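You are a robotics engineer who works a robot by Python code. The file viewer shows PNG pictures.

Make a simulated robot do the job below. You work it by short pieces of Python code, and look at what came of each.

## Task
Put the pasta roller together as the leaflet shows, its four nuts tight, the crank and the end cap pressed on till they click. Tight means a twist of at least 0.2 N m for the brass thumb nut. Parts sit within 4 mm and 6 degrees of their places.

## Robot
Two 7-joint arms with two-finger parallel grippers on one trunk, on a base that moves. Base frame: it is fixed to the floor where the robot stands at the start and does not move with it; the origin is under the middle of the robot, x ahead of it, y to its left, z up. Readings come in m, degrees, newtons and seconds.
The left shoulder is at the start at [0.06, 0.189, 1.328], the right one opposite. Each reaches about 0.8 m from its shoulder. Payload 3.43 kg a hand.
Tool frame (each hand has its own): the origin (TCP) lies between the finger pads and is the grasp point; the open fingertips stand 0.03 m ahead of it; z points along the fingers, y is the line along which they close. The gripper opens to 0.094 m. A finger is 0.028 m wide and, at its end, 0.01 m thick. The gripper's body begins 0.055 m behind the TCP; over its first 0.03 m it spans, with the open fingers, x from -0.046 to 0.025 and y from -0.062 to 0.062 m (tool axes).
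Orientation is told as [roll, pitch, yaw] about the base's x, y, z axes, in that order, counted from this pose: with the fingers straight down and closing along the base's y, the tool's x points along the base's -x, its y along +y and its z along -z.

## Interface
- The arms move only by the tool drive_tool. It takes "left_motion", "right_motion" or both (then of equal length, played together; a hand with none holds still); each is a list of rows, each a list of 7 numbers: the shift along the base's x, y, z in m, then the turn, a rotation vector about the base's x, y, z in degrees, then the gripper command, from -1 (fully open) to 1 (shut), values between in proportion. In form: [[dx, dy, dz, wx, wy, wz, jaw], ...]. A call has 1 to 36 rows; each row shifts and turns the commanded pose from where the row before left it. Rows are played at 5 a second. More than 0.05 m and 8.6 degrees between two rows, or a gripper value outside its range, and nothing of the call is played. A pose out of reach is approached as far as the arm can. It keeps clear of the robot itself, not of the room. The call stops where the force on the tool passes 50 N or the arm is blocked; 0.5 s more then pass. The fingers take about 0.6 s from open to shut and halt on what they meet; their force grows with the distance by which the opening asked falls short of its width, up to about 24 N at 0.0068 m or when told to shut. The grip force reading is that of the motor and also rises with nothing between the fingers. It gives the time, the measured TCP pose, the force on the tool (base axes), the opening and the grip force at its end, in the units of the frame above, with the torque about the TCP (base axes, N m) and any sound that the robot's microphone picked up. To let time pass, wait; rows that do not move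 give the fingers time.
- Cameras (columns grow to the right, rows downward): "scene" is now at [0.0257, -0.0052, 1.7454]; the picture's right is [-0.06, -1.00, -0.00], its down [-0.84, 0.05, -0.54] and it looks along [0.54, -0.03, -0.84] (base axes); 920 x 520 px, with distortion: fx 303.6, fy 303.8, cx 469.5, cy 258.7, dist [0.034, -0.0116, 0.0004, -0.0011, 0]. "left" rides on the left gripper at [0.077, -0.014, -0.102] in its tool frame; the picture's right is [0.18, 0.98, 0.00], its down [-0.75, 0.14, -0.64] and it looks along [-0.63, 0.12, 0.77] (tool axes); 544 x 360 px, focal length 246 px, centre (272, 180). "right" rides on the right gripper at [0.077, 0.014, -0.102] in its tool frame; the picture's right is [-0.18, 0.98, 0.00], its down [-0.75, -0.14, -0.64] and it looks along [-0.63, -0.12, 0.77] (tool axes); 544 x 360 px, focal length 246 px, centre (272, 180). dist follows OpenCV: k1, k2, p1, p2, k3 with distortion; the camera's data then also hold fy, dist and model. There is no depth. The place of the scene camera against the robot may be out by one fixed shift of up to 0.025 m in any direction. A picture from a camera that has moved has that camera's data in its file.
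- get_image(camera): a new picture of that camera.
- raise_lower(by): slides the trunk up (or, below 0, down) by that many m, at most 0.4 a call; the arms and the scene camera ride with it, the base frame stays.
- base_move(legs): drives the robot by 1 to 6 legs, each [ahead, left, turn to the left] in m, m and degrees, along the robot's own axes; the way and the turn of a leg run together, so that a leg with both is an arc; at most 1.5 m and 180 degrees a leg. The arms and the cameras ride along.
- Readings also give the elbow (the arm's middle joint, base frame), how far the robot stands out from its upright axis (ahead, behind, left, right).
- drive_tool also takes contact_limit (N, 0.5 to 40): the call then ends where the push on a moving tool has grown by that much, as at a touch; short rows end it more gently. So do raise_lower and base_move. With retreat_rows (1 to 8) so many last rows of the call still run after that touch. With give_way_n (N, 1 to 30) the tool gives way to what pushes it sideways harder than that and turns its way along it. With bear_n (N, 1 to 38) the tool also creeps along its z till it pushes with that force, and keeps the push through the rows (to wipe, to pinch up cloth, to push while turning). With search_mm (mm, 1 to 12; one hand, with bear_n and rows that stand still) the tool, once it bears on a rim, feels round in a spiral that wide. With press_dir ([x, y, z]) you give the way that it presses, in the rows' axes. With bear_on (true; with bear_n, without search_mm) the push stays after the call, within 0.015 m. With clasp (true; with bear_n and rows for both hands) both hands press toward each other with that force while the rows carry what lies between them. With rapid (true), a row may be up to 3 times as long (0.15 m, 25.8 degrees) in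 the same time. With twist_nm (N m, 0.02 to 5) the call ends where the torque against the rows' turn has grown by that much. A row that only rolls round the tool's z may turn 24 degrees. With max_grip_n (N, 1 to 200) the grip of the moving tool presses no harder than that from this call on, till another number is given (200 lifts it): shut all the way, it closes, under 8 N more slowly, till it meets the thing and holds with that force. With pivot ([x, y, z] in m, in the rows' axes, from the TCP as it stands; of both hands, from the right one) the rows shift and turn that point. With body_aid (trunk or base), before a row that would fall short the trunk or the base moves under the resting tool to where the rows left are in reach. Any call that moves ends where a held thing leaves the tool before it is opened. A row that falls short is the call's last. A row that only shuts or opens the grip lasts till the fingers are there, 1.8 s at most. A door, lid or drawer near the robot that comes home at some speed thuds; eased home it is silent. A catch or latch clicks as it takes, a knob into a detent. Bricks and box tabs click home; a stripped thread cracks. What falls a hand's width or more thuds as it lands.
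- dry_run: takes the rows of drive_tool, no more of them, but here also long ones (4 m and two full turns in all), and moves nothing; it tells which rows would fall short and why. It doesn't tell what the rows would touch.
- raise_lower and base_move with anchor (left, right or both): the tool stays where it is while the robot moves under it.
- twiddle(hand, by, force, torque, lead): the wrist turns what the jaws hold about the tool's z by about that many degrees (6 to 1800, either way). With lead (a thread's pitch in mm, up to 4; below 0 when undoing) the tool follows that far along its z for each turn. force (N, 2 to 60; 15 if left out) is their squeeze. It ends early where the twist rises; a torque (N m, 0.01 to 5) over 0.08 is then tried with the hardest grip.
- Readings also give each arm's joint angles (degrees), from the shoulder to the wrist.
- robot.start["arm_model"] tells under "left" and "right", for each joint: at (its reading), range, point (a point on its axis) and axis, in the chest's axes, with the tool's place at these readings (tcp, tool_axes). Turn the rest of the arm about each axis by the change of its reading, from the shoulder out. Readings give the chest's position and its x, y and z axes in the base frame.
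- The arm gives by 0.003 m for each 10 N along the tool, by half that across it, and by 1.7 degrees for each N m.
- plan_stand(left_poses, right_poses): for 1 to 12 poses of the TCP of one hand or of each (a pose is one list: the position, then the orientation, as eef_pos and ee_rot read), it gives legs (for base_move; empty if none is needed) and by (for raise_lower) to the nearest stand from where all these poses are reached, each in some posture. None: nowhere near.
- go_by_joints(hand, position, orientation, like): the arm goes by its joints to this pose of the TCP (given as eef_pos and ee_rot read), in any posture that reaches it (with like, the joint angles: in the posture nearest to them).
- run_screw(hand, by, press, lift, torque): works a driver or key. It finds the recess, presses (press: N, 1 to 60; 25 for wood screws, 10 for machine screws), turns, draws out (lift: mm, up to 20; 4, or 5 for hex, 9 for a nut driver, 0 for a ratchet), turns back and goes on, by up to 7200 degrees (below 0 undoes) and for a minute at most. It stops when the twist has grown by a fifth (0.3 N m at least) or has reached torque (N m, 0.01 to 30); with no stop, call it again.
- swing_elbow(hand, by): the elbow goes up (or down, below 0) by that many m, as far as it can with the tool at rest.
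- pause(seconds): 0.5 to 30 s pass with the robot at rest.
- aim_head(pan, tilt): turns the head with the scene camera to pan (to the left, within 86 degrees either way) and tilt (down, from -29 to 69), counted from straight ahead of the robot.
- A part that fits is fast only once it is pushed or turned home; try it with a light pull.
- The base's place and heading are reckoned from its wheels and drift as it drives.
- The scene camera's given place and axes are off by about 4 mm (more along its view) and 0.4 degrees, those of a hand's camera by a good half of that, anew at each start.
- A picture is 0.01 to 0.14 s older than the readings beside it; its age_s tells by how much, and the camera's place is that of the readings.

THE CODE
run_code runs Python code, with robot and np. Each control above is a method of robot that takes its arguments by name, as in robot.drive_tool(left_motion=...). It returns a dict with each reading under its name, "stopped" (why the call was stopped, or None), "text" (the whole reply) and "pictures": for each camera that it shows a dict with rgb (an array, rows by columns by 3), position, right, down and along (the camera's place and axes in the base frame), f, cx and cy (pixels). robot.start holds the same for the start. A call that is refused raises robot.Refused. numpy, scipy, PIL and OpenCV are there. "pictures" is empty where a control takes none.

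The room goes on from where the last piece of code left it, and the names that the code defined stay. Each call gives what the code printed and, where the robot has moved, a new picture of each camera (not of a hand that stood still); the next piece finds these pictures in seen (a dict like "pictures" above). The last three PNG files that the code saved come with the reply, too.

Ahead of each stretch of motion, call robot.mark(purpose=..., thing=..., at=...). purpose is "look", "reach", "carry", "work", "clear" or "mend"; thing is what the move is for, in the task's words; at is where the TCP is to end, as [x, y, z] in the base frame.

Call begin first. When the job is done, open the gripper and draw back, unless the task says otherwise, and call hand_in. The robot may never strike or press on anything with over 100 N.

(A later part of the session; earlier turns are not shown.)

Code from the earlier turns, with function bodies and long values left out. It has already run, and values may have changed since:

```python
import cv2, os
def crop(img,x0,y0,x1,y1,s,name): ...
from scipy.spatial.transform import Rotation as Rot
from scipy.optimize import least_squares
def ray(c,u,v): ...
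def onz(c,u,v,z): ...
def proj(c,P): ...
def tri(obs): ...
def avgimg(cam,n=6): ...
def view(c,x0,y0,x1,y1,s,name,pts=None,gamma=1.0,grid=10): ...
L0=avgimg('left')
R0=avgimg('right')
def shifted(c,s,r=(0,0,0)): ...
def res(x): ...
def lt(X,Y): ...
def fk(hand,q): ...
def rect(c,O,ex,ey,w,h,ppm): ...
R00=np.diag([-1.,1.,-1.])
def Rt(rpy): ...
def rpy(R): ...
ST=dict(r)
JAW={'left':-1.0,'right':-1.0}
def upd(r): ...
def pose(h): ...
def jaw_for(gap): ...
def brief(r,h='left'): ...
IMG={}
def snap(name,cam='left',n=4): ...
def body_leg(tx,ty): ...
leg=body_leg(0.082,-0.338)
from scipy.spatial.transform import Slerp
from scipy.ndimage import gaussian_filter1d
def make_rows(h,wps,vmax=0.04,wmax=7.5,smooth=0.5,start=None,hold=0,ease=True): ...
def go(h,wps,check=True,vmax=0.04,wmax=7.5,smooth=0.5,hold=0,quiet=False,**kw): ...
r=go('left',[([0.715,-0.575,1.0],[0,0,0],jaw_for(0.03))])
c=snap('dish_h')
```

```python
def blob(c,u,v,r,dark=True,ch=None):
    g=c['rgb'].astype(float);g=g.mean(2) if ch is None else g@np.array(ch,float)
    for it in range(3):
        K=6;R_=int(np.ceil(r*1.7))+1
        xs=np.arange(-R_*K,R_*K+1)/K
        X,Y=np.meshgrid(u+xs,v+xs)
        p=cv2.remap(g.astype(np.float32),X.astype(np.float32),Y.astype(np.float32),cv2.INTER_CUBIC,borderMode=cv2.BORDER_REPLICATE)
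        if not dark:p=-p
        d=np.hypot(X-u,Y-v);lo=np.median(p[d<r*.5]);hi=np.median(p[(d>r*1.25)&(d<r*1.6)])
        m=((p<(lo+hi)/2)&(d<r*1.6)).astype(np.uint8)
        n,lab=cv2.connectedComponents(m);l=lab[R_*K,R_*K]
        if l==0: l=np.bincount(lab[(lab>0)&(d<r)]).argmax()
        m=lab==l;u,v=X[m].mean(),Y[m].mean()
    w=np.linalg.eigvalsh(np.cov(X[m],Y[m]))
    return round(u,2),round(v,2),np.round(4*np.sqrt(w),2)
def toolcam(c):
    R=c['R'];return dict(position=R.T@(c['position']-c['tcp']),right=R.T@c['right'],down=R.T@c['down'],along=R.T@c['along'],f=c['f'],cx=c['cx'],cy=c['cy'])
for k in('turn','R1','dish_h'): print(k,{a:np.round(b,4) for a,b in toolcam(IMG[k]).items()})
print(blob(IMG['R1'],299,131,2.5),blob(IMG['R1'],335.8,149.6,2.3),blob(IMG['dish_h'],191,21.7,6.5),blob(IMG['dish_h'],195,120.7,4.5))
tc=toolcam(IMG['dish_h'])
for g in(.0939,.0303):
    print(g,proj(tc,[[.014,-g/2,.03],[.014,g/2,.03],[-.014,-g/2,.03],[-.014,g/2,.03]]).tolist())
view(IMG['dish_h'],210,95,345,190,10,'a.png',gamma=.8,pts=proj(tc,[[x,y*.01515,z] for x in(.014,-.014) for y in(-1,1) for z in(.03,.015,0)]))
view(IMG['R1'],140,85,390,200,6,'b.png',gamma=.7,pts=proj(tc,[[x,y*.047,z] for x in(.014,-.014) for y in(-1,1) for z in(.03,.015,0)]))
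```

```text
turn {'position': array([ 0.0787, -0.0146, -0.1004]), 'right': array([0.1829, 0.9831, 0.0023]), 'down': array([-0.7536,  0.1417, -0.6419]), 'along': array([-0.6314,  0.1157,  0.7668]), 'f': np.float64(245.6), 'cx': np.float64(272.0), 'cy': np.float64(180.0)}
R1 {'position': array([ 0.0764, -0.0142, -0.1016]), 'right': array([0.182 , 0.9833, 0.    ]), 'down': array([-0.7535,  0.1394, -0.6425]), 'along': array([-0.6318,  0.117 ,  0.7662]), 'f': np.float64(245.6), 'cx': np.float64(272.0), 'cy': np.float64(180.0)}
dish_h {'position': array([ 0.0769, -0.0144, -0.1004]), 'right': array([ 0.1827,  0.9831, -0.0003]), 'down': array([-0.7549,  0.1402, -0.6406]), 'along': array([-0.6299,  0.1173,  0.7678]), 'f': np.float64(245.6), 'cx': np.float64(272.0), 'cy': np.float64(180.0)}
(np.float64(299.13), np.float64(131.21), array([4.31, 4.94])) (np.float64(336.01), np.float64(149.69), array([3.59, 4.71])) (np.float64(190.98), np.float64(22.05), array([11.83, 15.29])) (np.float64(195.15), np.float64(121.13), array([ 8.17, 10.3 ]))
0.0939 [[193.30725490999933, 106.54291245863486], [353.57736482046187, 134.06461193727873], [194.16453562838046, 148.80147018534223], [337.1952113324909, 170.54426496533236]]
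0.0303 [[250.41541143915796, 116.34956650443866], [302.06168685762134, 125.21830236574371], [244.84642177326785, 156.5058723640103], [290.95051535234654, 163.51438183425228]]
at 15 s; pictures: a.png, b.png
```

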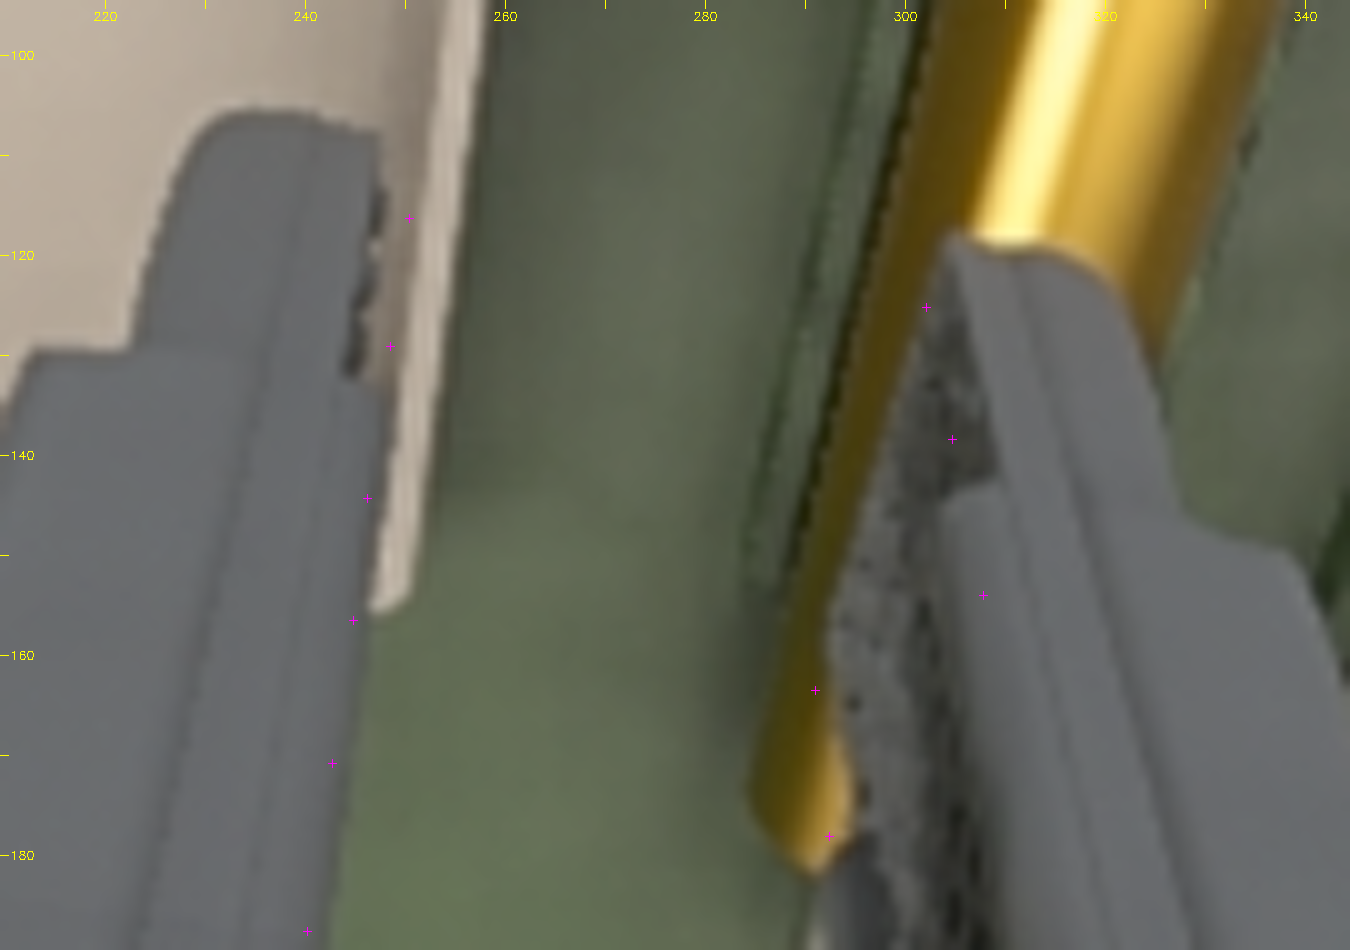

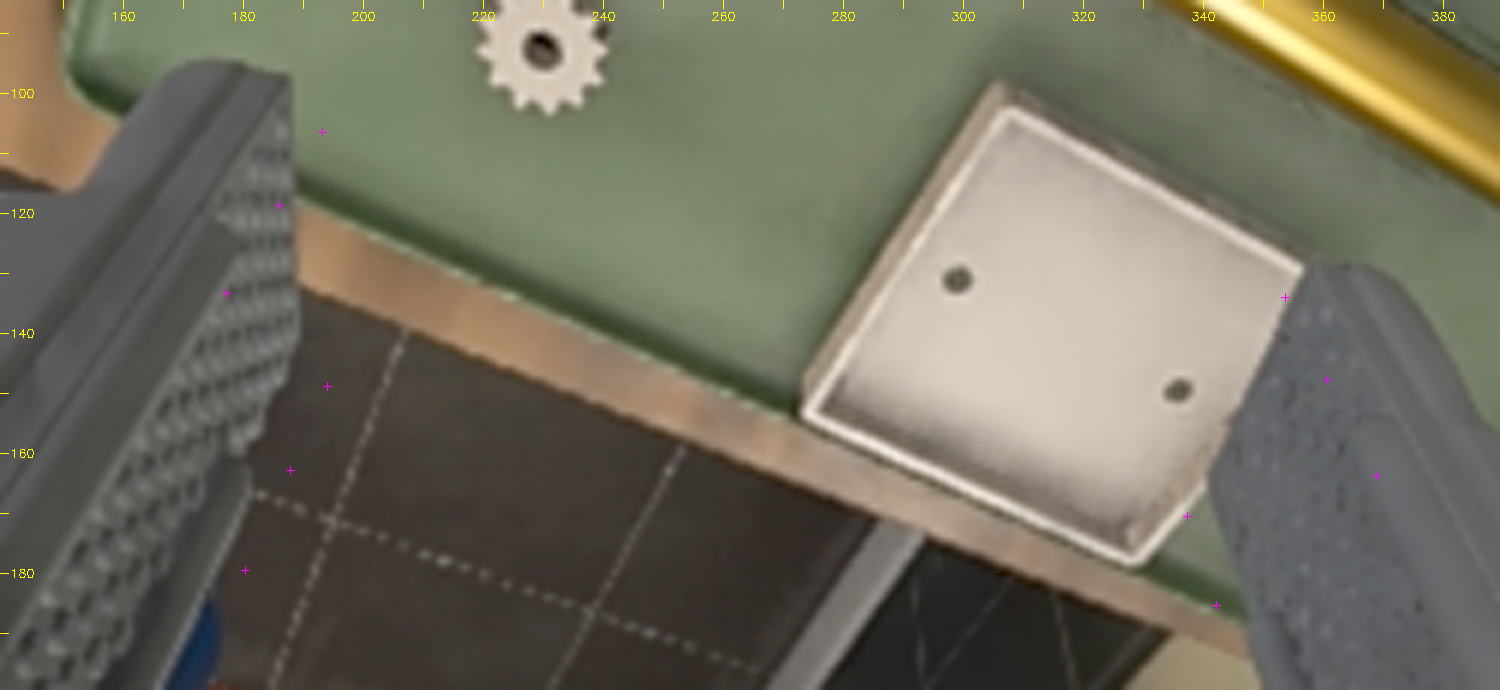

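```python
g=robot.get_image(camera='left');print(g['text'],list(g.keys()))
NOM={}
for h,c0 in(('left',L0),('right',R0)):
    c=dict(c0);c['tcp']=np.array(robot.start[h+'_eef_pos']);c['R']=Rt(robot.start[h+'_ee_rot']);NOM[h]=toolcam(c);print(NOM[h])
```

```text
taken ['stopped', 'text', 'taken', 'pictures']
{'position': array([ 0.0766, -0.0138, -0.1019]), 'right': array([0.1831, 0.9831, 0.0001]), 'down': array([-0.755 ,  0.1407, -0.6405]), 'along': array([-0.6297,  0.1172,  0.768 ]), 'f': 245.6, 'cx': 272.0, 'cy': 180.0}
{'position': array([ 0.0776,  0.0142, -0.1015]), 'right': array([-0.1832,  0.983 ,  0.0012]), 'down': array([-0.7538, -0.1397, -0.6421]), 'along': array([-0.6311, -0.1185,  0.7666]), 'f': 245.6, 'cx': 272.0, 'cy': 180.0}
at 15 s; pictures: none, as the robot has not moved
```

```python
def _orth(r,d,a):
    M=np.array([r,d,a],float).T;u,s,vt=np.linalg.svd(M);return u@vt
MNT={'left':(np.array([.0768,-.0139,-.1017]),_orth([.1831,.9831,0],[-.755,.1406,-.6405],[-.6297,.1172,.768])),
     'right':(np.array([.0768,.0139,-.1017]),_orth([-.1831,.9831,0],[-.755,-.1406,-.6405],[-.6297,-.1172,.768]))}
def tcp_from(c,h):
    Rc=_orth(c['right'],c['down'],c['along']);R=Rc@MNT[h][1].T
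    return np.array(c['position'])-R@MNT[h][0],R
def pose(h):
    return tcp_from(robot.get_image(camera=h)['pictures'][h],h)
CAL={'left':np.zeros(6),'right':np.zeros(6)}
def cal(c,x=None):
    """camera with the fitted mount correction (tool frame: shift, rotvec deg)"""
    h=c['cam'];x=CAL[h] if x is None else x
    p,R=tcp_from(c,h);M=R@Rot.from_rotvec(x[3:6],degrees=True).as_matrix()@MNT[h][1]
    return dict(position=p+R@(MNT[h][0]+x[:3]),right=M[:,0],down=M[:,1],along=M[:,2],f=c['f'],cx=c['cx']-.5,cy=c['cy']-.5,rgb=c['rgb'],tcp=p,R=R)
def tcam(h,x=None):
    x=CAL[h] if x is None else x;M=Rot.from_rotvec(x[3:6],degrees=True).as_matrix()@MNT[h][1]
    return dict(position=MNT[h][0]+x[:3],right=M[:,0],down=M[:,1],along=M[:,2],f=245.6,cx=271.5,cy=179.5)
def snap(name,cam='left',n=4):
    c=avgimg(cam,n);c['cam']=cam;c['gap']=ST.get(cam+'_finger_gap')
    if cam!='scene': c['tcp'],c['R']=tcp_from(c,cam)
    IMG[name]=c;return cal(c) if cam!='scene' else c
L0['cam']='left';R0['cam']='right';IMG['L0']=L0;IMG['R0']=R0
for i in range(3):
    p,R=pose('left');print(p,rpy(R))
OB=[]  # (point name, image name, u, v, sigma)
def add(img,**kw):
    for k,v in kw.items():
        OB[:]=[o for o in OB if not(o[0]==k and o[1]==img)]
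        OB.append((k,img,float(v[0]),float(v[1]),float(v[2]) if len(v)>2 and np.isscalar(v[2]) else .4))
add('R1',dh1=(299.13,131.21,.3),dh2=(336.01,149.69,.3),dc1=(307.8,103.2),dc3=(328.5,177.8),dc4=(355.8,129.6))
add('dish_h',dh1=(190.98,22.05,.3),dh2=(195.15,121.13,.3),dc1=(266.3,3.5,.8),dc3=(133.5,140,.6),dc4=(248.3,153.8,.6))
def pt(n):
    return tri([(cal(IMG[o[1]]),o[2],o[3]) for o in OB if o[0]==n])
for n in('dh1','dh2','dc1','dc3','dc4'): print(n,*pt(n))
```

```text
[ 0.7161 -0.5748  1.0012] [ 0.1184 -0.1111  0.0805]
[ 0.7161 -0.5748  1.0012] [ 0.1184 -0.1111  0.0805]
[ 0.7161 -0.5748  1.0012] [ 0.1184 -0.1111  0.0805]
dh1 [ 0.6789 -0.6407  0.8863] [[-1.4, 0.5], [2.8, 2.9]]
dh2 [ 0.7738 -0.6462  0.8623] [[-0.7, -0.3], [0.1, 1.4]]
dc1 [ 0.6569 -0.5872  0.9007] [[-1.9, 0.4], [2.4, 4.6]]
dc3 [ 0.8436 -0.7406  0.8106] [[0.1, 0.5], [0.7, -0.7]]
dc4 [ 0.7619 -0.5842  0.9076] [[3.2, 4.3], [3.5, -9.0]]
at 15 s; pictures: none, as the robot has not moved
```

```python
a=cal(IMG['R1']);b=cal(IMG['dish_h'])
for z in(.878,.883,.888):
    for c,u1,u2 in((a,(299.13,131.21),(336.01,149.69)),(b,(190.98,22.05),(195.15,121.13))):
        p1,p2=onz(c,*u1,z),onz(c,*u2,z);print(z,p1,p2,np.linalg.norm(p1-p2))
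for z in(.895,.90,.905):
    print(z,[onz(a,*u,z) for u in[(307.8,103.2),(274.3,153.2),(328.5,177.8)]])
    print(z,[onz(b,*u,z) for u in[(266.3,3.5),(133.5,140),(248.3,153.8),(102,5)]])
view(IMG['R1'],280,0,460,130,8,'a.png',gamma=.8)
view(IMG['dish_h'],300,0,480,70,8,'b.png',gamma=.8)
```

```text
0.878 [ 0.6835 -0.642   0.878 ] [ 0.7662 -0.6398  0.878 ] 0.08266035239348277
0.878 [ 0.6788 -0.6448  0.878 ] [ 0.7635 -0.6426  0.878 ] 0.08473093694332486
0.883 [ 0.6816 -0.64    0.883 ] [ 0.7632 -0.6377  0.883 ] 0.0816113631499107
0.883 [ 0.6779 -0.6435  0.883 ] [ 0.7608 -0.6414  0.883 ] 0.08284551333532919
0.888 [ 0.6797 -0.6379  0.888 ] [ 0.7602 -0.6357  0.888 ] 0.08056237390633851
0.888 [ 0.6771 -0.6423  0.888 ] [ 0.758  -0.6402  0.888 ] 0.08096008972733353
0.895 [array([ 0.6611, -0.5869,  0.895 ]), array([ 0.6628, -0.6952,  0.895 ]), array([ 0.7857, -0.692 ,  0.895 ])]
0.895 [array([ 0.6552, -0.5893,  0.895 ]), array([ 0.7854, -0.6976,  0.895 ]), array([ 0.781, -0.586,  0.895]), array([ 0.6769, -0.7007,  0.895 ])]
0.9 [array([ 0.6594, -0.5855,  0.9   ]), array([ 0.6611, -0.6924,  0.9   ]), array([ 0.7823, -0.6892,  0.9   ])]
0.9 [array([ 0.6548, -0.5893,  0.9   ]), array([ 0.7819, -0.6949,  0.9   ]), array([ 0.7776, -0.586 ,  0.9   ]), array([ 0.676, -0.698,  0.9  ])]
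0.905 [array([ 0.6577, -0.584 ,  0.905 ]), array([ 0.6594, -0.6895,  0.905 ]), array([ 0.779 , -0.6864,  0.905 ])]
0.905 [array([ 0.6544, -0.5893,  0.905 ]), array([ 0.7784, -0.6923,  0.905 ]), array([ 0.7741, -0.5861,  0.905 ]), array([ 0.6751, -0.6953,  0.905 ])]
at 15 s; pictures: a.png, b.png
```

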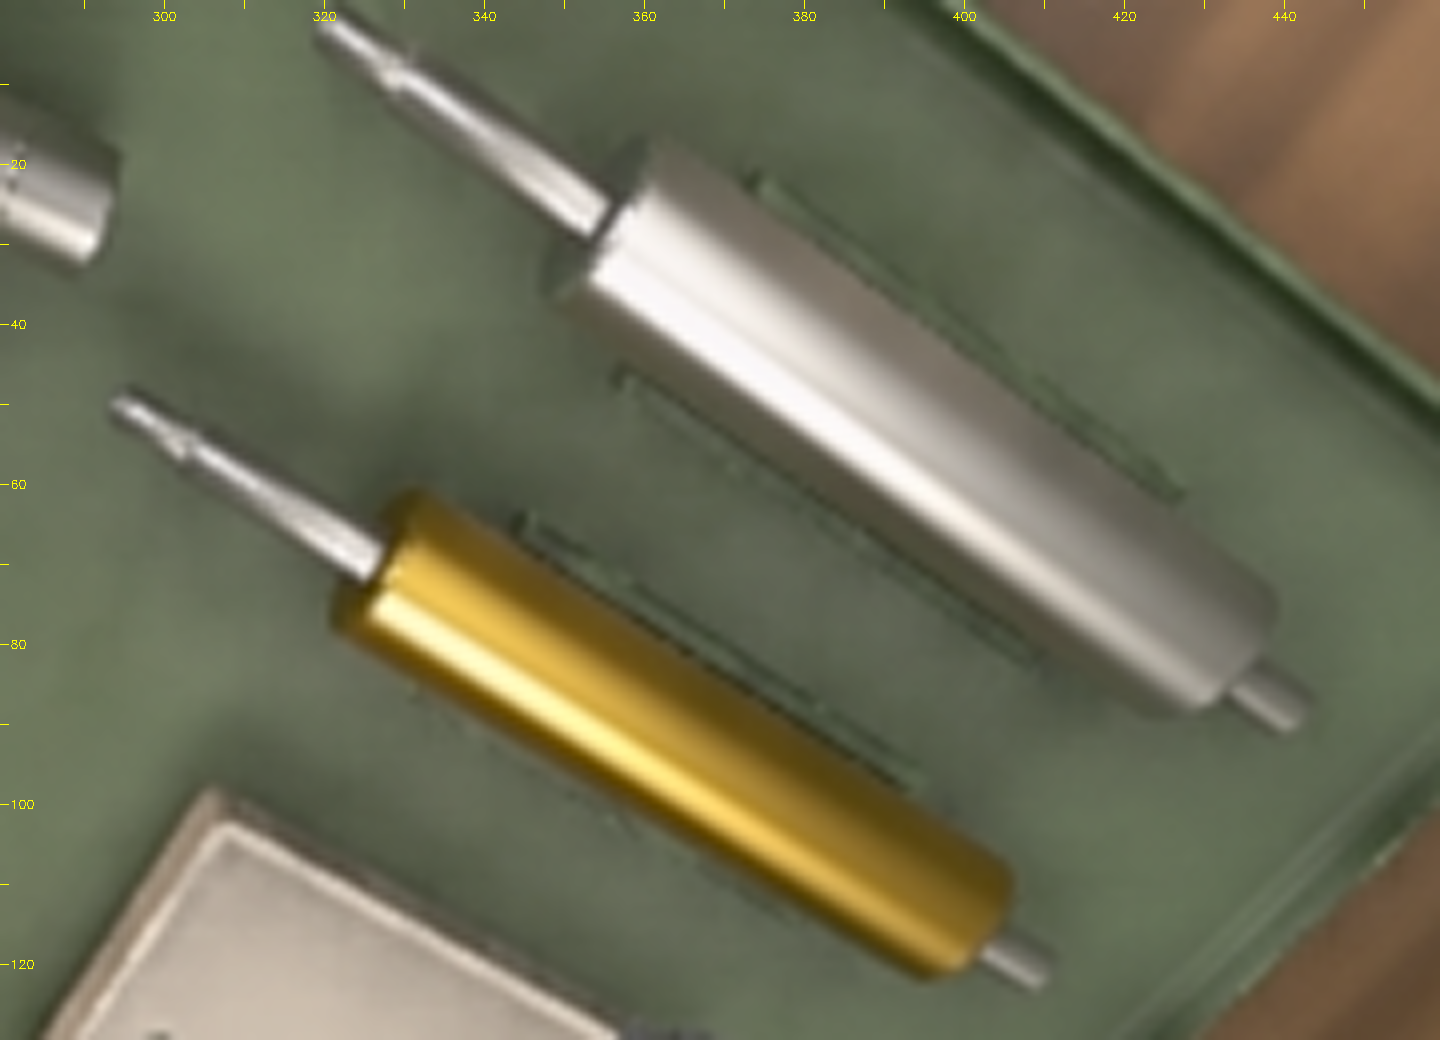

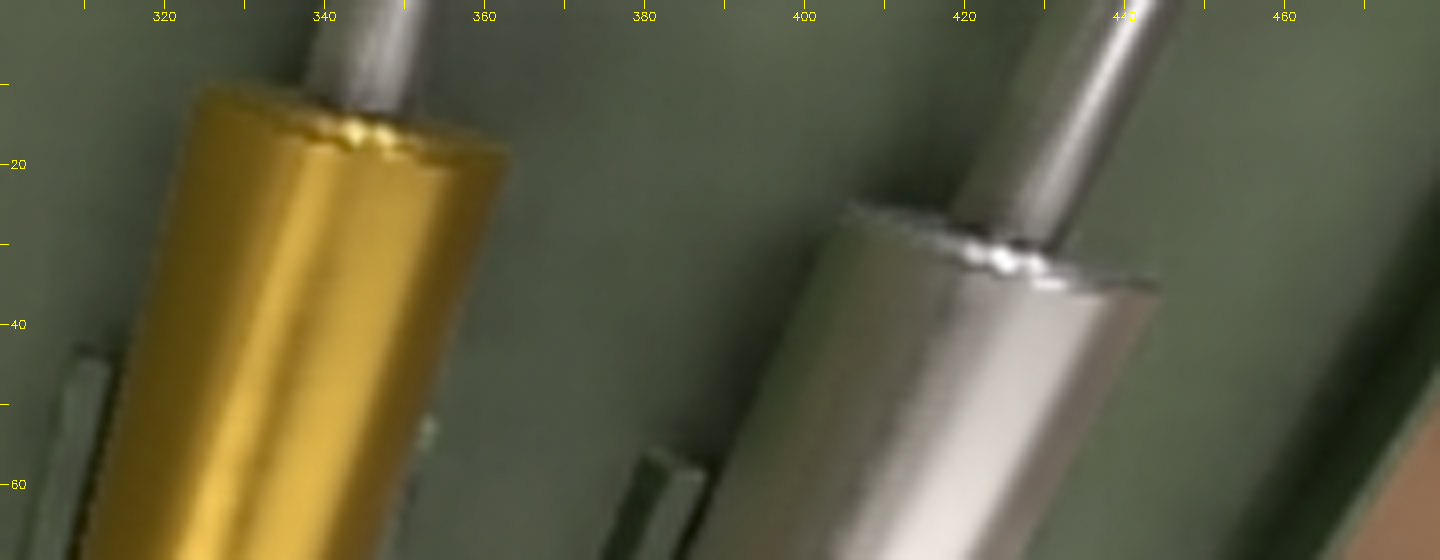

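```python
robot.mark(purpose='reach',thing='dish (catch tray)',at=[0.736,-0.587,0.922])
r=go('left',[([0.736,-0.5865,0.945],[0,0,1.5],jaw_for(0.024))],vmax=0.025)
c=snap('dish_2');print(c['tcp'],rpy(c['R']));view(c,40,0,444,220,3.6,'b.png',gamma=.8)
```

```text
stop: None | t 15.8 | pos [0.7356, -0.5862, 0.9463] rot [0.2, 0.3, 1.4] F [-0.1, -0.4, 0.8] T [0.03, -0.02, 0.0] gap 0.0241 gf 0.1 q [42.0, 76.4, 12.5, 50.1, 0.0, 41.3, 30.0]
   > left joints allow a turn about the tool's z of: [200.0, -140.0]
[ 0.7352 -0.5861  0.9461] [0.1652 0.1572 1.4291]
at 16 s; pictures: scene, left, b.png
```

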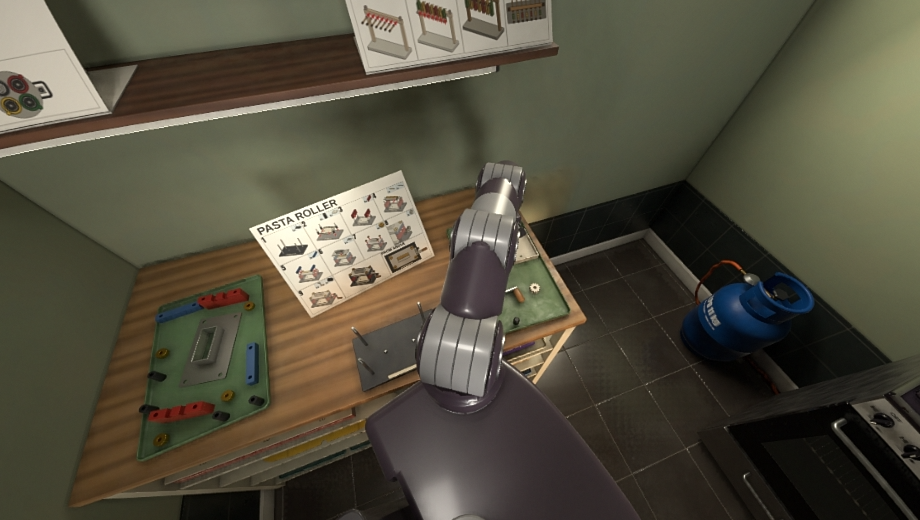

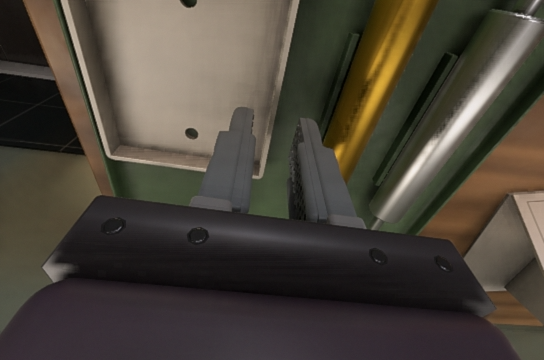

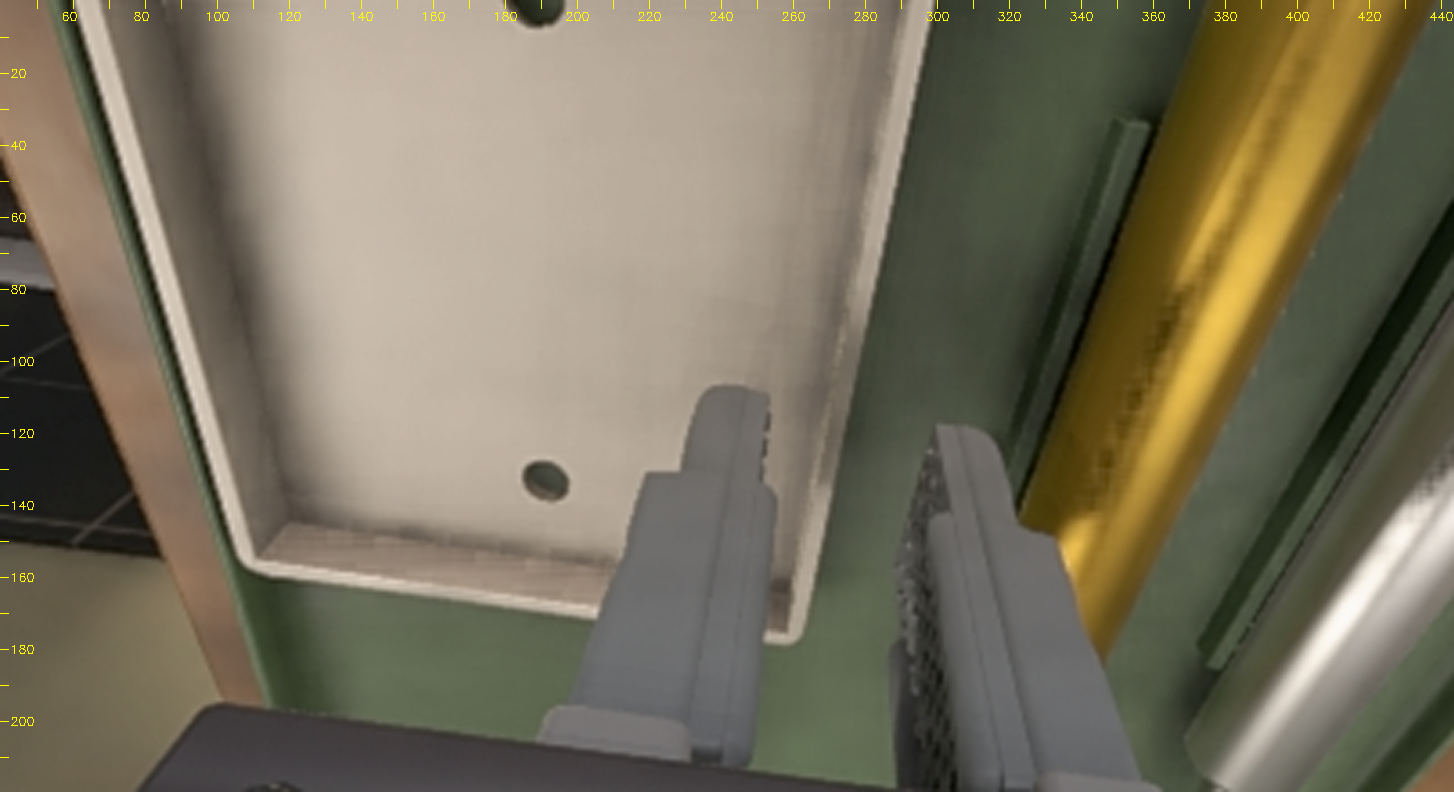

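```python
c=IMG['dish_2'];print(blob(c,191,133,6))
OB[:]=[o for o in OB if not(o[0]=='dc4' and o[1]=='R1')]
add('dish_2',dh2=(*blob(c,191,133,6)[:2],.3),dc3=(109,156.5,.7),dc4=(260,176.5,.7))
add('R1',brN=(326.8,69.3,.7),stN=(354.5,26.7,.7));add('dish_h',brN=(343.5,14.2,1),stN=(424.5,30.5,1))
TIPS={'left':[((247.3,107.8),(304.3,117.8)),((187.7,97.3),(358,128.3))],'right':[]}
def bundle(h='left',extra=None,show=True,names=None,free=True):
    obs=[o for o in OB if IMG[o[1]]['cam']==h and (names is None or o[0] in names)]
    ns=sorted({o[0] for o in obs if sum(q[0]==o[0] for q in obs)>=2});obs=[o for o in obs if o[0] in ns]
    ims=sorted({o[1] for o in obs})
    P0=np.array([pt(n)[0] for n in ns])
    def f(x):
        cs={i:cal(IMG[i],x[:6]) for i in ims}
        for k,i in enumerate(ims): cs[i]['position']=cs[i]['position']+x[6+3*len(ns)+3*k:][:3]
        P=dict(zip(ns,x[6:6+3*len(ns)].reshape(-1,3)));r=[]
        for o in obs: r+=list((proj(cs[o[1]],P[o[0]])-o[2:4])/o[4])
        r+=list(x[:3]/.002)+list(x[3:6]/.25)+list(x[6+3*len(ns):]/.0003)
        tc=tcam(h,x[:6])
        for a,b in TIPS[h]:
            r.append((onz(tc,*a,.028)[1]+onz(tc,*b,.028)[1])/2/.0003)
        if extra: r+=list(extra(P))
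        return np.array(r)
    x0=np.r_[CAL[h],P0.ravel(),np.zeros(3*len(ims))]
    s=least_squares(f,x0,x_scale=np.r_[[.002]*3,[.25]*3,np.ones(len(x0)-6)*.002],loss='soft_l1',f_scale=2)
    CAL[h]=s.x[:6];P=dict(zip(ns,s.x[6:6+3*len(ns)].reshape(-1,3)))
    sd=np.sqrt(np.diag(np.linalg.inv(s.jac.T@s.jac)))
    if show:
        print('cal',s.x[:3]*1000,s.x[3:6],'sd',sd[:3]*1000,sd[3:6],'cost',round(s.cost,1),'n',len(obs))
        for i,n in enumerate(ns): print(n,P[n],(sd[6+3*i:9+3*i]*1000).round(1),[(o[1],np.round(s.fun[2*k:2*k+2]*o[4],1).tolist()) for k,o in enumerate(obs) if o[0]==n] if show==2 else '')
    return P
def ex1(P): return [(P['dh1'][2]-P['dh2'][2])/.0003,(P['dc1'][2]-P['dc3'][2])/.0005,(P['dc1'][2]-P['dc4'][2])/.0005,(P['brN'][2]-P['stN'][2])/.001]
P=bundle(extra=ex1,show=2)
```

```text
(np.float64(191.16), np.float64(133.13), array([10.44, 13.54]))
cal [-3.5881  0.4321  0.0235] [-0.0047 -0.1741  0.1531] sd [1.2756 0.5612 1.9675] [0.1538 0.1849 0.2553] cost 4.8 n 16
brN [ 0.6552 -0.5356  0.9008] [0.9 0.7 2.6] [('R1', [-0.4, 0.1]), ('dish_h', [0.3, 0.3])]
dc1 [ 0.6585 -0.5887  0.9069] [1.  0.6 2.9] [('R1', [-0.4, 0.1]), ('dish_h', [0.4, 0.4])]
dc3 [ 0.7806 -0.6914  0.9069] [2.1 1.5 2.9] [('R1', [0.2, 0.4]), ('dish_h', [0.1, -0.4]), ('dish_2', [0.1, 0.0])]
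dc4 [ 0.777  -0.586   0.9069] [1.9 0.6 2.9] [('dish_h', [0.1, -0.0]), ('dish_2', [-0.1, 0.0])]
dh1 [ 0.6804 -0.6412  0.8914] [1.2 1.  3.5] [('R1', [0.2, -0.1]), ('dish_h', [-0.1, -0.0])]
dh2 [ 0.7601 -0.6395  0.8914] [2.  0.9 3.5] [('R1', [-0.0, -0.1]), ('dish_h', [-0.1, -0.1]), ('dish_2', [0.1, 0.1])]
stN [ 0.6539 -0.4757  0.9009] [0.9 0.9 2.5] [('R1', [-0.1, -0.1]), ('dish_h', [-0.1, 0.1])]
at 16 s; pictures: none, as the robot has not moved
```

```python
r=go('left',[([0.736,-0.5869,0.914],[0,0,1.3],None)],vmax=0.004,contact_limit=2.5)
print(pose('left')[0])
```

```text
stop: stopped in row 10 (left hand): the force on the tool changed by as much as was asked; the commanded pose now lies on the row's line, as far along as the tool got | t 18.3 | pos [0.7376, -0.5876, 0.9181] rot [-0.5, 0.0, 1.4] F [-0.2, 0.2, 0.6] T [0.0, 0.0, -0.01] gap 0.0241 gf 0.1 q [42.1, 82.0, 11.4, 45.8, 0.6, 40.5, 29.5]
   > left joints allow a turn about the tool's z of: [200.0, -140.0]
   > stopped in row 10 (left hand): the force on the tool changed by as much as was asked; the commanded pose now lies on the row's line, as far along as the tool got
[ 0.7366 -0.5863  0.9189]
at 18 s; pictures: scene, left
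```

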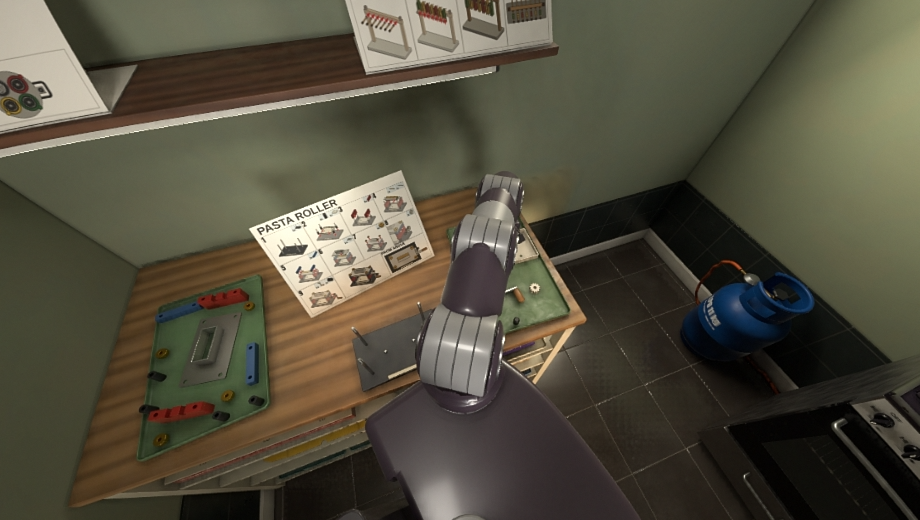

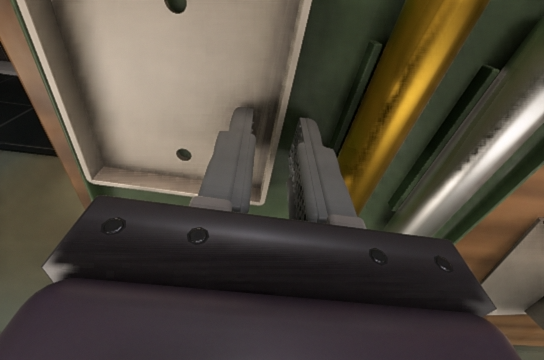

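```python
c=snap('dish_3');print(c['tcp'],rpy(c['R']))
r=upd(robot.drive_tool(left_motion=[[0,0,0.001,0,0,0,jaw_for(.012)],[0,0,0,0,0,0,1]]));JAW['left']=1;brief(r)
c=snap('dish_4');print(c['tcp'],rpy(c['R']))
view(IMG['dish_3'],20,0,330,220,4.5,'a.png',gamma=.8);view(c,20,0,330,220,4.5,'b.png',gamma=.8)
```

```text
[ 0.7366 -0.5863  0.9189] [-0.3441 -0.1949  1.4282]
stop: None | t 18.7 | pos [0.7376, -0.5883, 0.9187] rot [-0.4, 0.1, 1.4] F [0.5, -0.8, 1.1] T [0.04, -0.04, 0.02] gap 0.0016 gf 24.3 q [42.0, 81.7, 11.5, 46.0, 0.5, 40.6, 29.6]
   > left joints allow a turn about the tool's z of: [200.0, -140.0]
[ 0.7373 -0.5878  0.9184] [-0.3275 -0.1303  1.4069]
at 19 s; pictures: scene, left, a.png, b.png
```

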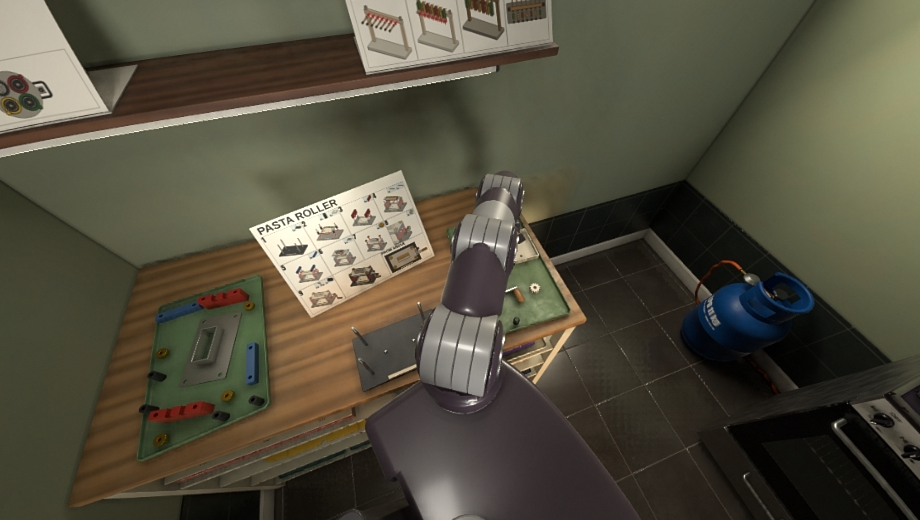

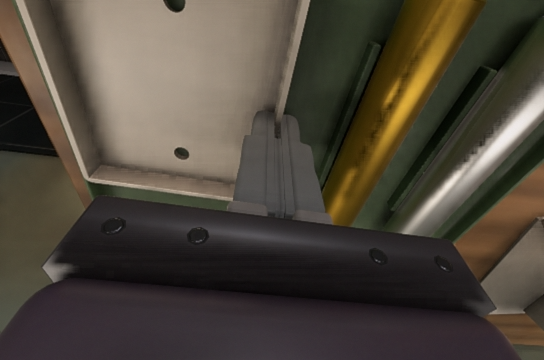

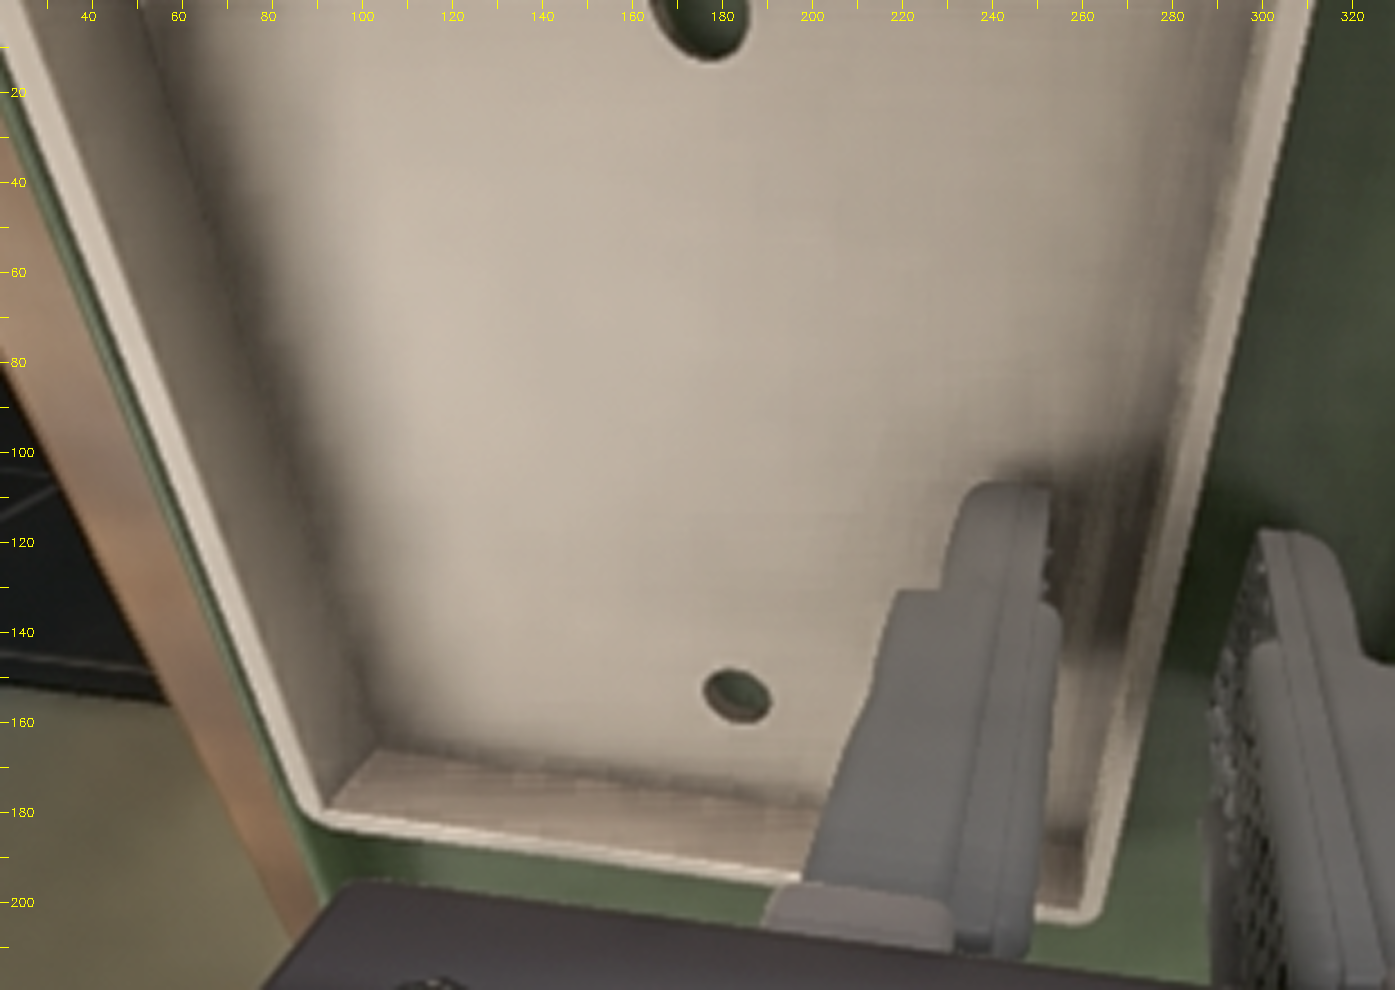

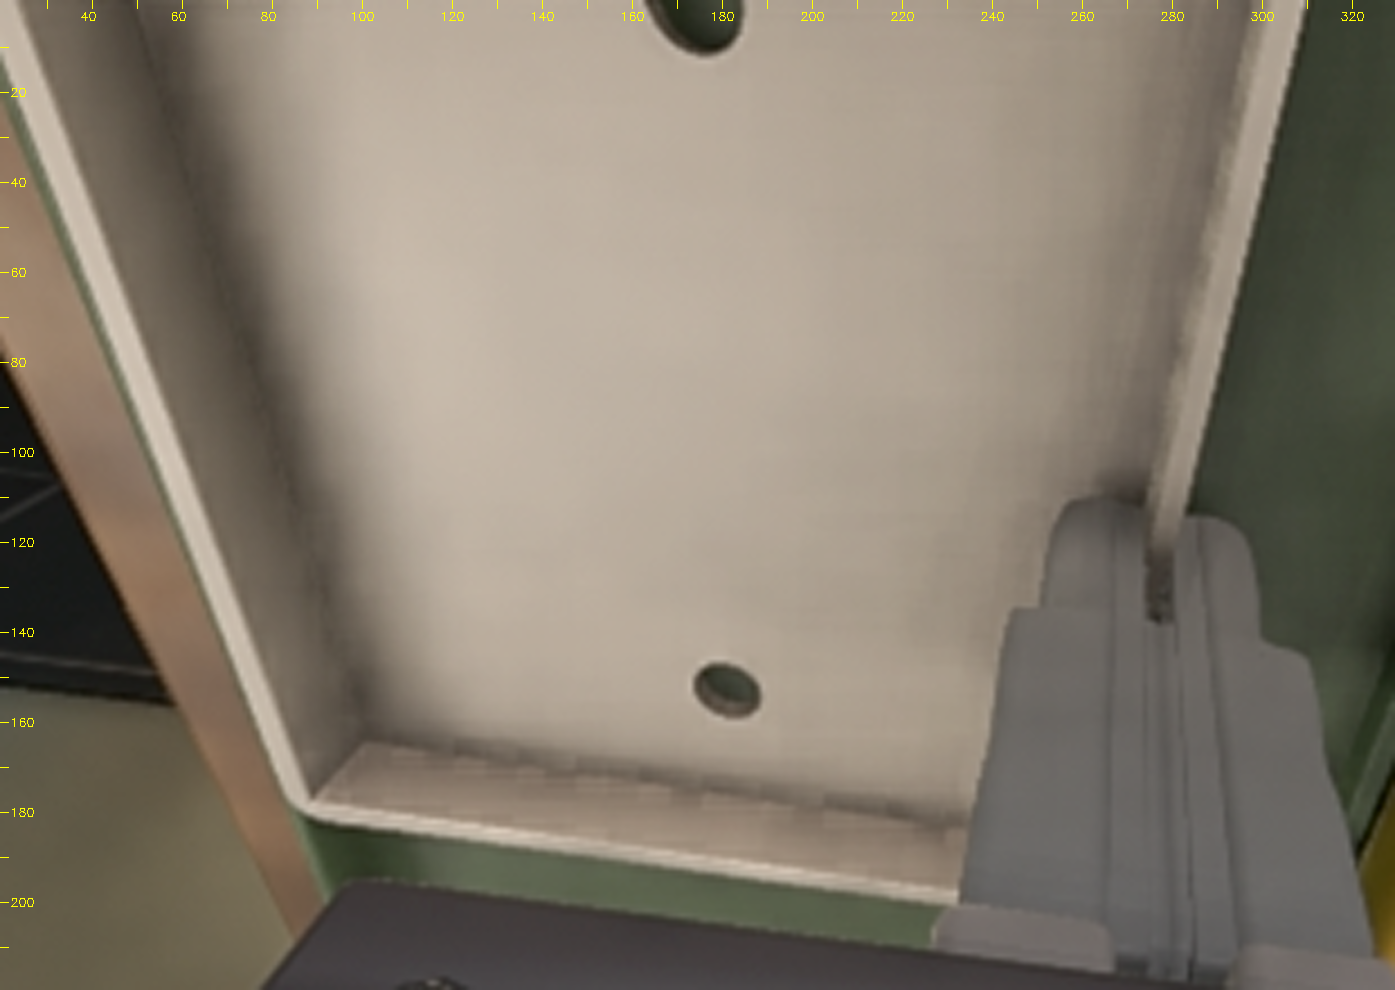

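```python
def track(a,b,u,v,z,r=10):
    """where the patch round (u,v) of picture a, on level z, is predicted and found in picture b"""
    A=cal(IMG[a]);B=cal(IMG[b]);P=onz(A,u,v,z);s=np.linalg.norm(P-A['position'])/246/3
    n=r*3;O=P-np.array([n*s,n*s,0])
    pa=rect(A,O,np.array([1.,0,0]),np.array([0,1.,0]),2*n*s+1e-9,2*n*s+1e-9,1/s);O2=O-np.array([24*s,24*s,0])
    pb=rect(B,O2,np.array([1.,0,0]),np.array([0,1.,0]),(2*n+48)*s+1e-9,(2*n+48)*s+1e-9,1/s)
    m=cv2.matchTemplate(pb,pa,cv2.TM_CCOEFF_NORMED);y,x=np.unravel_index(m.argmax(),m.shape)
    dx=dy=0
    if 0<x<m.shape[1]-1 and 0<y<m.shape[0]-1:
        dx=.5*(m[y,x-1]-m[y,x+1])/(m[y,x-1]-2*m[y,x]+m[y,x+1]);dy=.5*(m[y-1,x]-m[y+1,x])/(m[y-1,x]-2*m[y,x]+m[y+1,x])
    d=np.array([x+dx-24,y+dy-24,0])*s
    return proj(B,P+d),d*1000,m.max()
for uv in[(375,45),(490,70),(395,205)]: print(track('dish_3','dish_4',*uv,.889))
for uv in[(352,36),(450,56),(377,180)]: print(track('dish_2','dish_3',*uv,.889))
for uv in[(312,46),(383,60)]: print(track('dish_h','dish_2',*uv,.889))
c=IMG['dish_3'];print(blob(c,183,154,7),blob(IMG['dish_4'],181,153,7))
add('dish_3',dh2=(*blob(c,183,154,7)[:2],.3),dc3=(90.5,180.5,.7),dc4=(261.5,202.3,.7))
def ex1(P): return [(P['dh1'][2]-P['dh2'][2])/.0003,(P['dc1'][2]-P['dc3'][2])/.0005,(P['dc1'][2]-P['dc4'][2])/.0005,(P['brN'][2]-P['stN'][2])/.001,(P['dh1'][2]-.8883)/.001]
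P=bundle(extra=ex1,show=2)
```

```text
(array([373.7429,  46.0333]), array([ 1.1518, -2.0155,  0.    ]), np.float32(0.97527605))
(array([487.56  ,  70.7796]), array([ 1.2263, -2.7275,  0.    ]), np.float32(0.98541445))
(array([394.0533, 204.6578]), array([ 0.0744, -2.8553,  0.    ]), np.float32(0.9669303))
(array([373.722 ,  45.9597]), array([0.3566, 2.5505, 0.    ]), np.float32(0.9593905))
(array([489.5112,  69.3426]), array([0.2874, 3.119 , 0.    ]), np.float32(0.86306554))
(array([392.8584, 205.6425]), array([2.9925, 3.3997, 0.    ]), np.float32(0.8472084))
(array([357.2588,  34.7646]), array([-1.7242,  0.8705,  0.    ]), np.float32(0.94859344))
(array([450.129 ,  57.1429]), array([-1.5484,  0.824 ,  0.    ]), np.float32(0.7522384))
(np.float64(183.41), np.float64(154.29), array([11.19, 15.56])) (np.float64(181.21), np.float64(152.99), array([11.17, 15.53]))
cal [-3.6416  0.4193  2.4533] [-0.0427 -0.1717  0.0267] sd [1.2317 0.5385 1.8158] [0.1488 0.169  0.2385] cost 11.5 n 19
brN [ 0.6553 -0.5353  0.8985] [0.9 0.7 2.2] [('R1', [-0.4, 0.1]), ('dish_h', [0.3, 0.3])]
dc1 [ 0.6589 -0.5884  0.904 ] [1.  0.6 2. ] [('R1', [-0.4, -0.0]), ('dish_h', [0.3, 0.5])]
dc3 [ 0.7815 -0.6909  0.904 ] [1.7 1.2 2. ] [('R1', [0.2, 0.3]), ('dish_h', [0.2, -0.4]), ('dish_2', [0.4, 0.0]), ('dish_3', [-0.4, 0.0])]
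dc4 [ 0.7777 -0.5852  0.904 ] [1.6 0.6 2. ] [('dish_h', [0.4, -0.0]), ('dish_2', [0.1, -0.0]), ('dish_3', [-0.4, -0.0])]
dh1 [ 0.6808 -0.6408  0.8889] [1.  0.8 1. ] [('R1', [0.1, -0.1]), ('dish_h', [-0.1, -0.0])]
dh2 [ 0.7607 -0.6389  0.889 ] [1.4 0.8 1.1] [('R1', [0.0, -0.1]), ('dish_h', [-0.1, 0.0]), ('dish_2', [0.1, 0.3]), ('dish_3', [-0.1, -0.3])]
stN [ 0.6539 -0.4754  0.8987] [0.9 0.8 2.1] [('R1', [-0.2, -0.1]), ('dish_h', [-0.1, 0.2])]
at 19 s; pictures: none, as the robot has not moved
```

```python
c=cal(IMG['turn'])
T=dict(FRb=onz(c,221.9,77.7,.891),BRb=onz(c,274.1,98.5,.891),pinR=onz(c,258.7,59.5,.895));print(T)
for z in(1.005,1.01,1.015): print(z,onz(c,204.5,113.5,z),onz(c,275,139.2,z))
tc=tcam('left');h2=onz(tc,181.21,152.99,.0295);print(h2)
robot.mark(purpose='carry',thing='dish (catch tray)',at=[0.425,-0.185,0.925])
wp=[([0.735,-0.587,0.98],[0,0,1.4]),([0.62,-0.45,1.07],[0,0,40]),([0.425,-0.185,1.07],[0,0,98])]
print(robot.dry_run(left_motion=make_rows('left',wp+[([0.425,-0.185,.92],None)]))['text'])
r=go('left',wp)
c=snap('dish_5');print(c['tcp'],rpy(c['R']));view(c,0,0,544,240,2.8,'a.png',gamma=.7)
```

```text
{'FRb': array([ 0.4433, -0.2825,  0.891 ]), 'BRb': array([ 0.527 , -0.2717,  0.891 ]), 'pinR': array([ 0.4792, -0.2322,  0.895 ])}
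1.005 [ 0.4427 -0.2872  1.005 ] [ 0.5301 -0.2768  1.005 ]
1.01 [ 0.4428 -0.2844  1.01  ] [ 0.5286 -0.2742  1.01  ]
1.015 [ 0.443  -0.2817  1.015 ] [ 0.527  -0.2717  1.015 ]
[-0.0221 -0.0534  0.0295]
every row is in reach
stop: None | t 23.2 | pos [0.4226, -0.1871, 1.0723] rot [0.1, 0.1, 97.6] F [0.1, 0.3, -0.1] T [-0.03, 0.02, -0.01] gap 0.0016 gf 24.2 q [117.6, 2.7, 52.7, 121.5, 0.0, 3.2, 50.7]
   > left joints allow a turn about the tool's z of: [360.0, -280.0]
[ 0.4233 -0.1853  1.0726] [ 0.1096 -0.0545 97.7866]
at 23 s; pictures: scene, left, a.png
```

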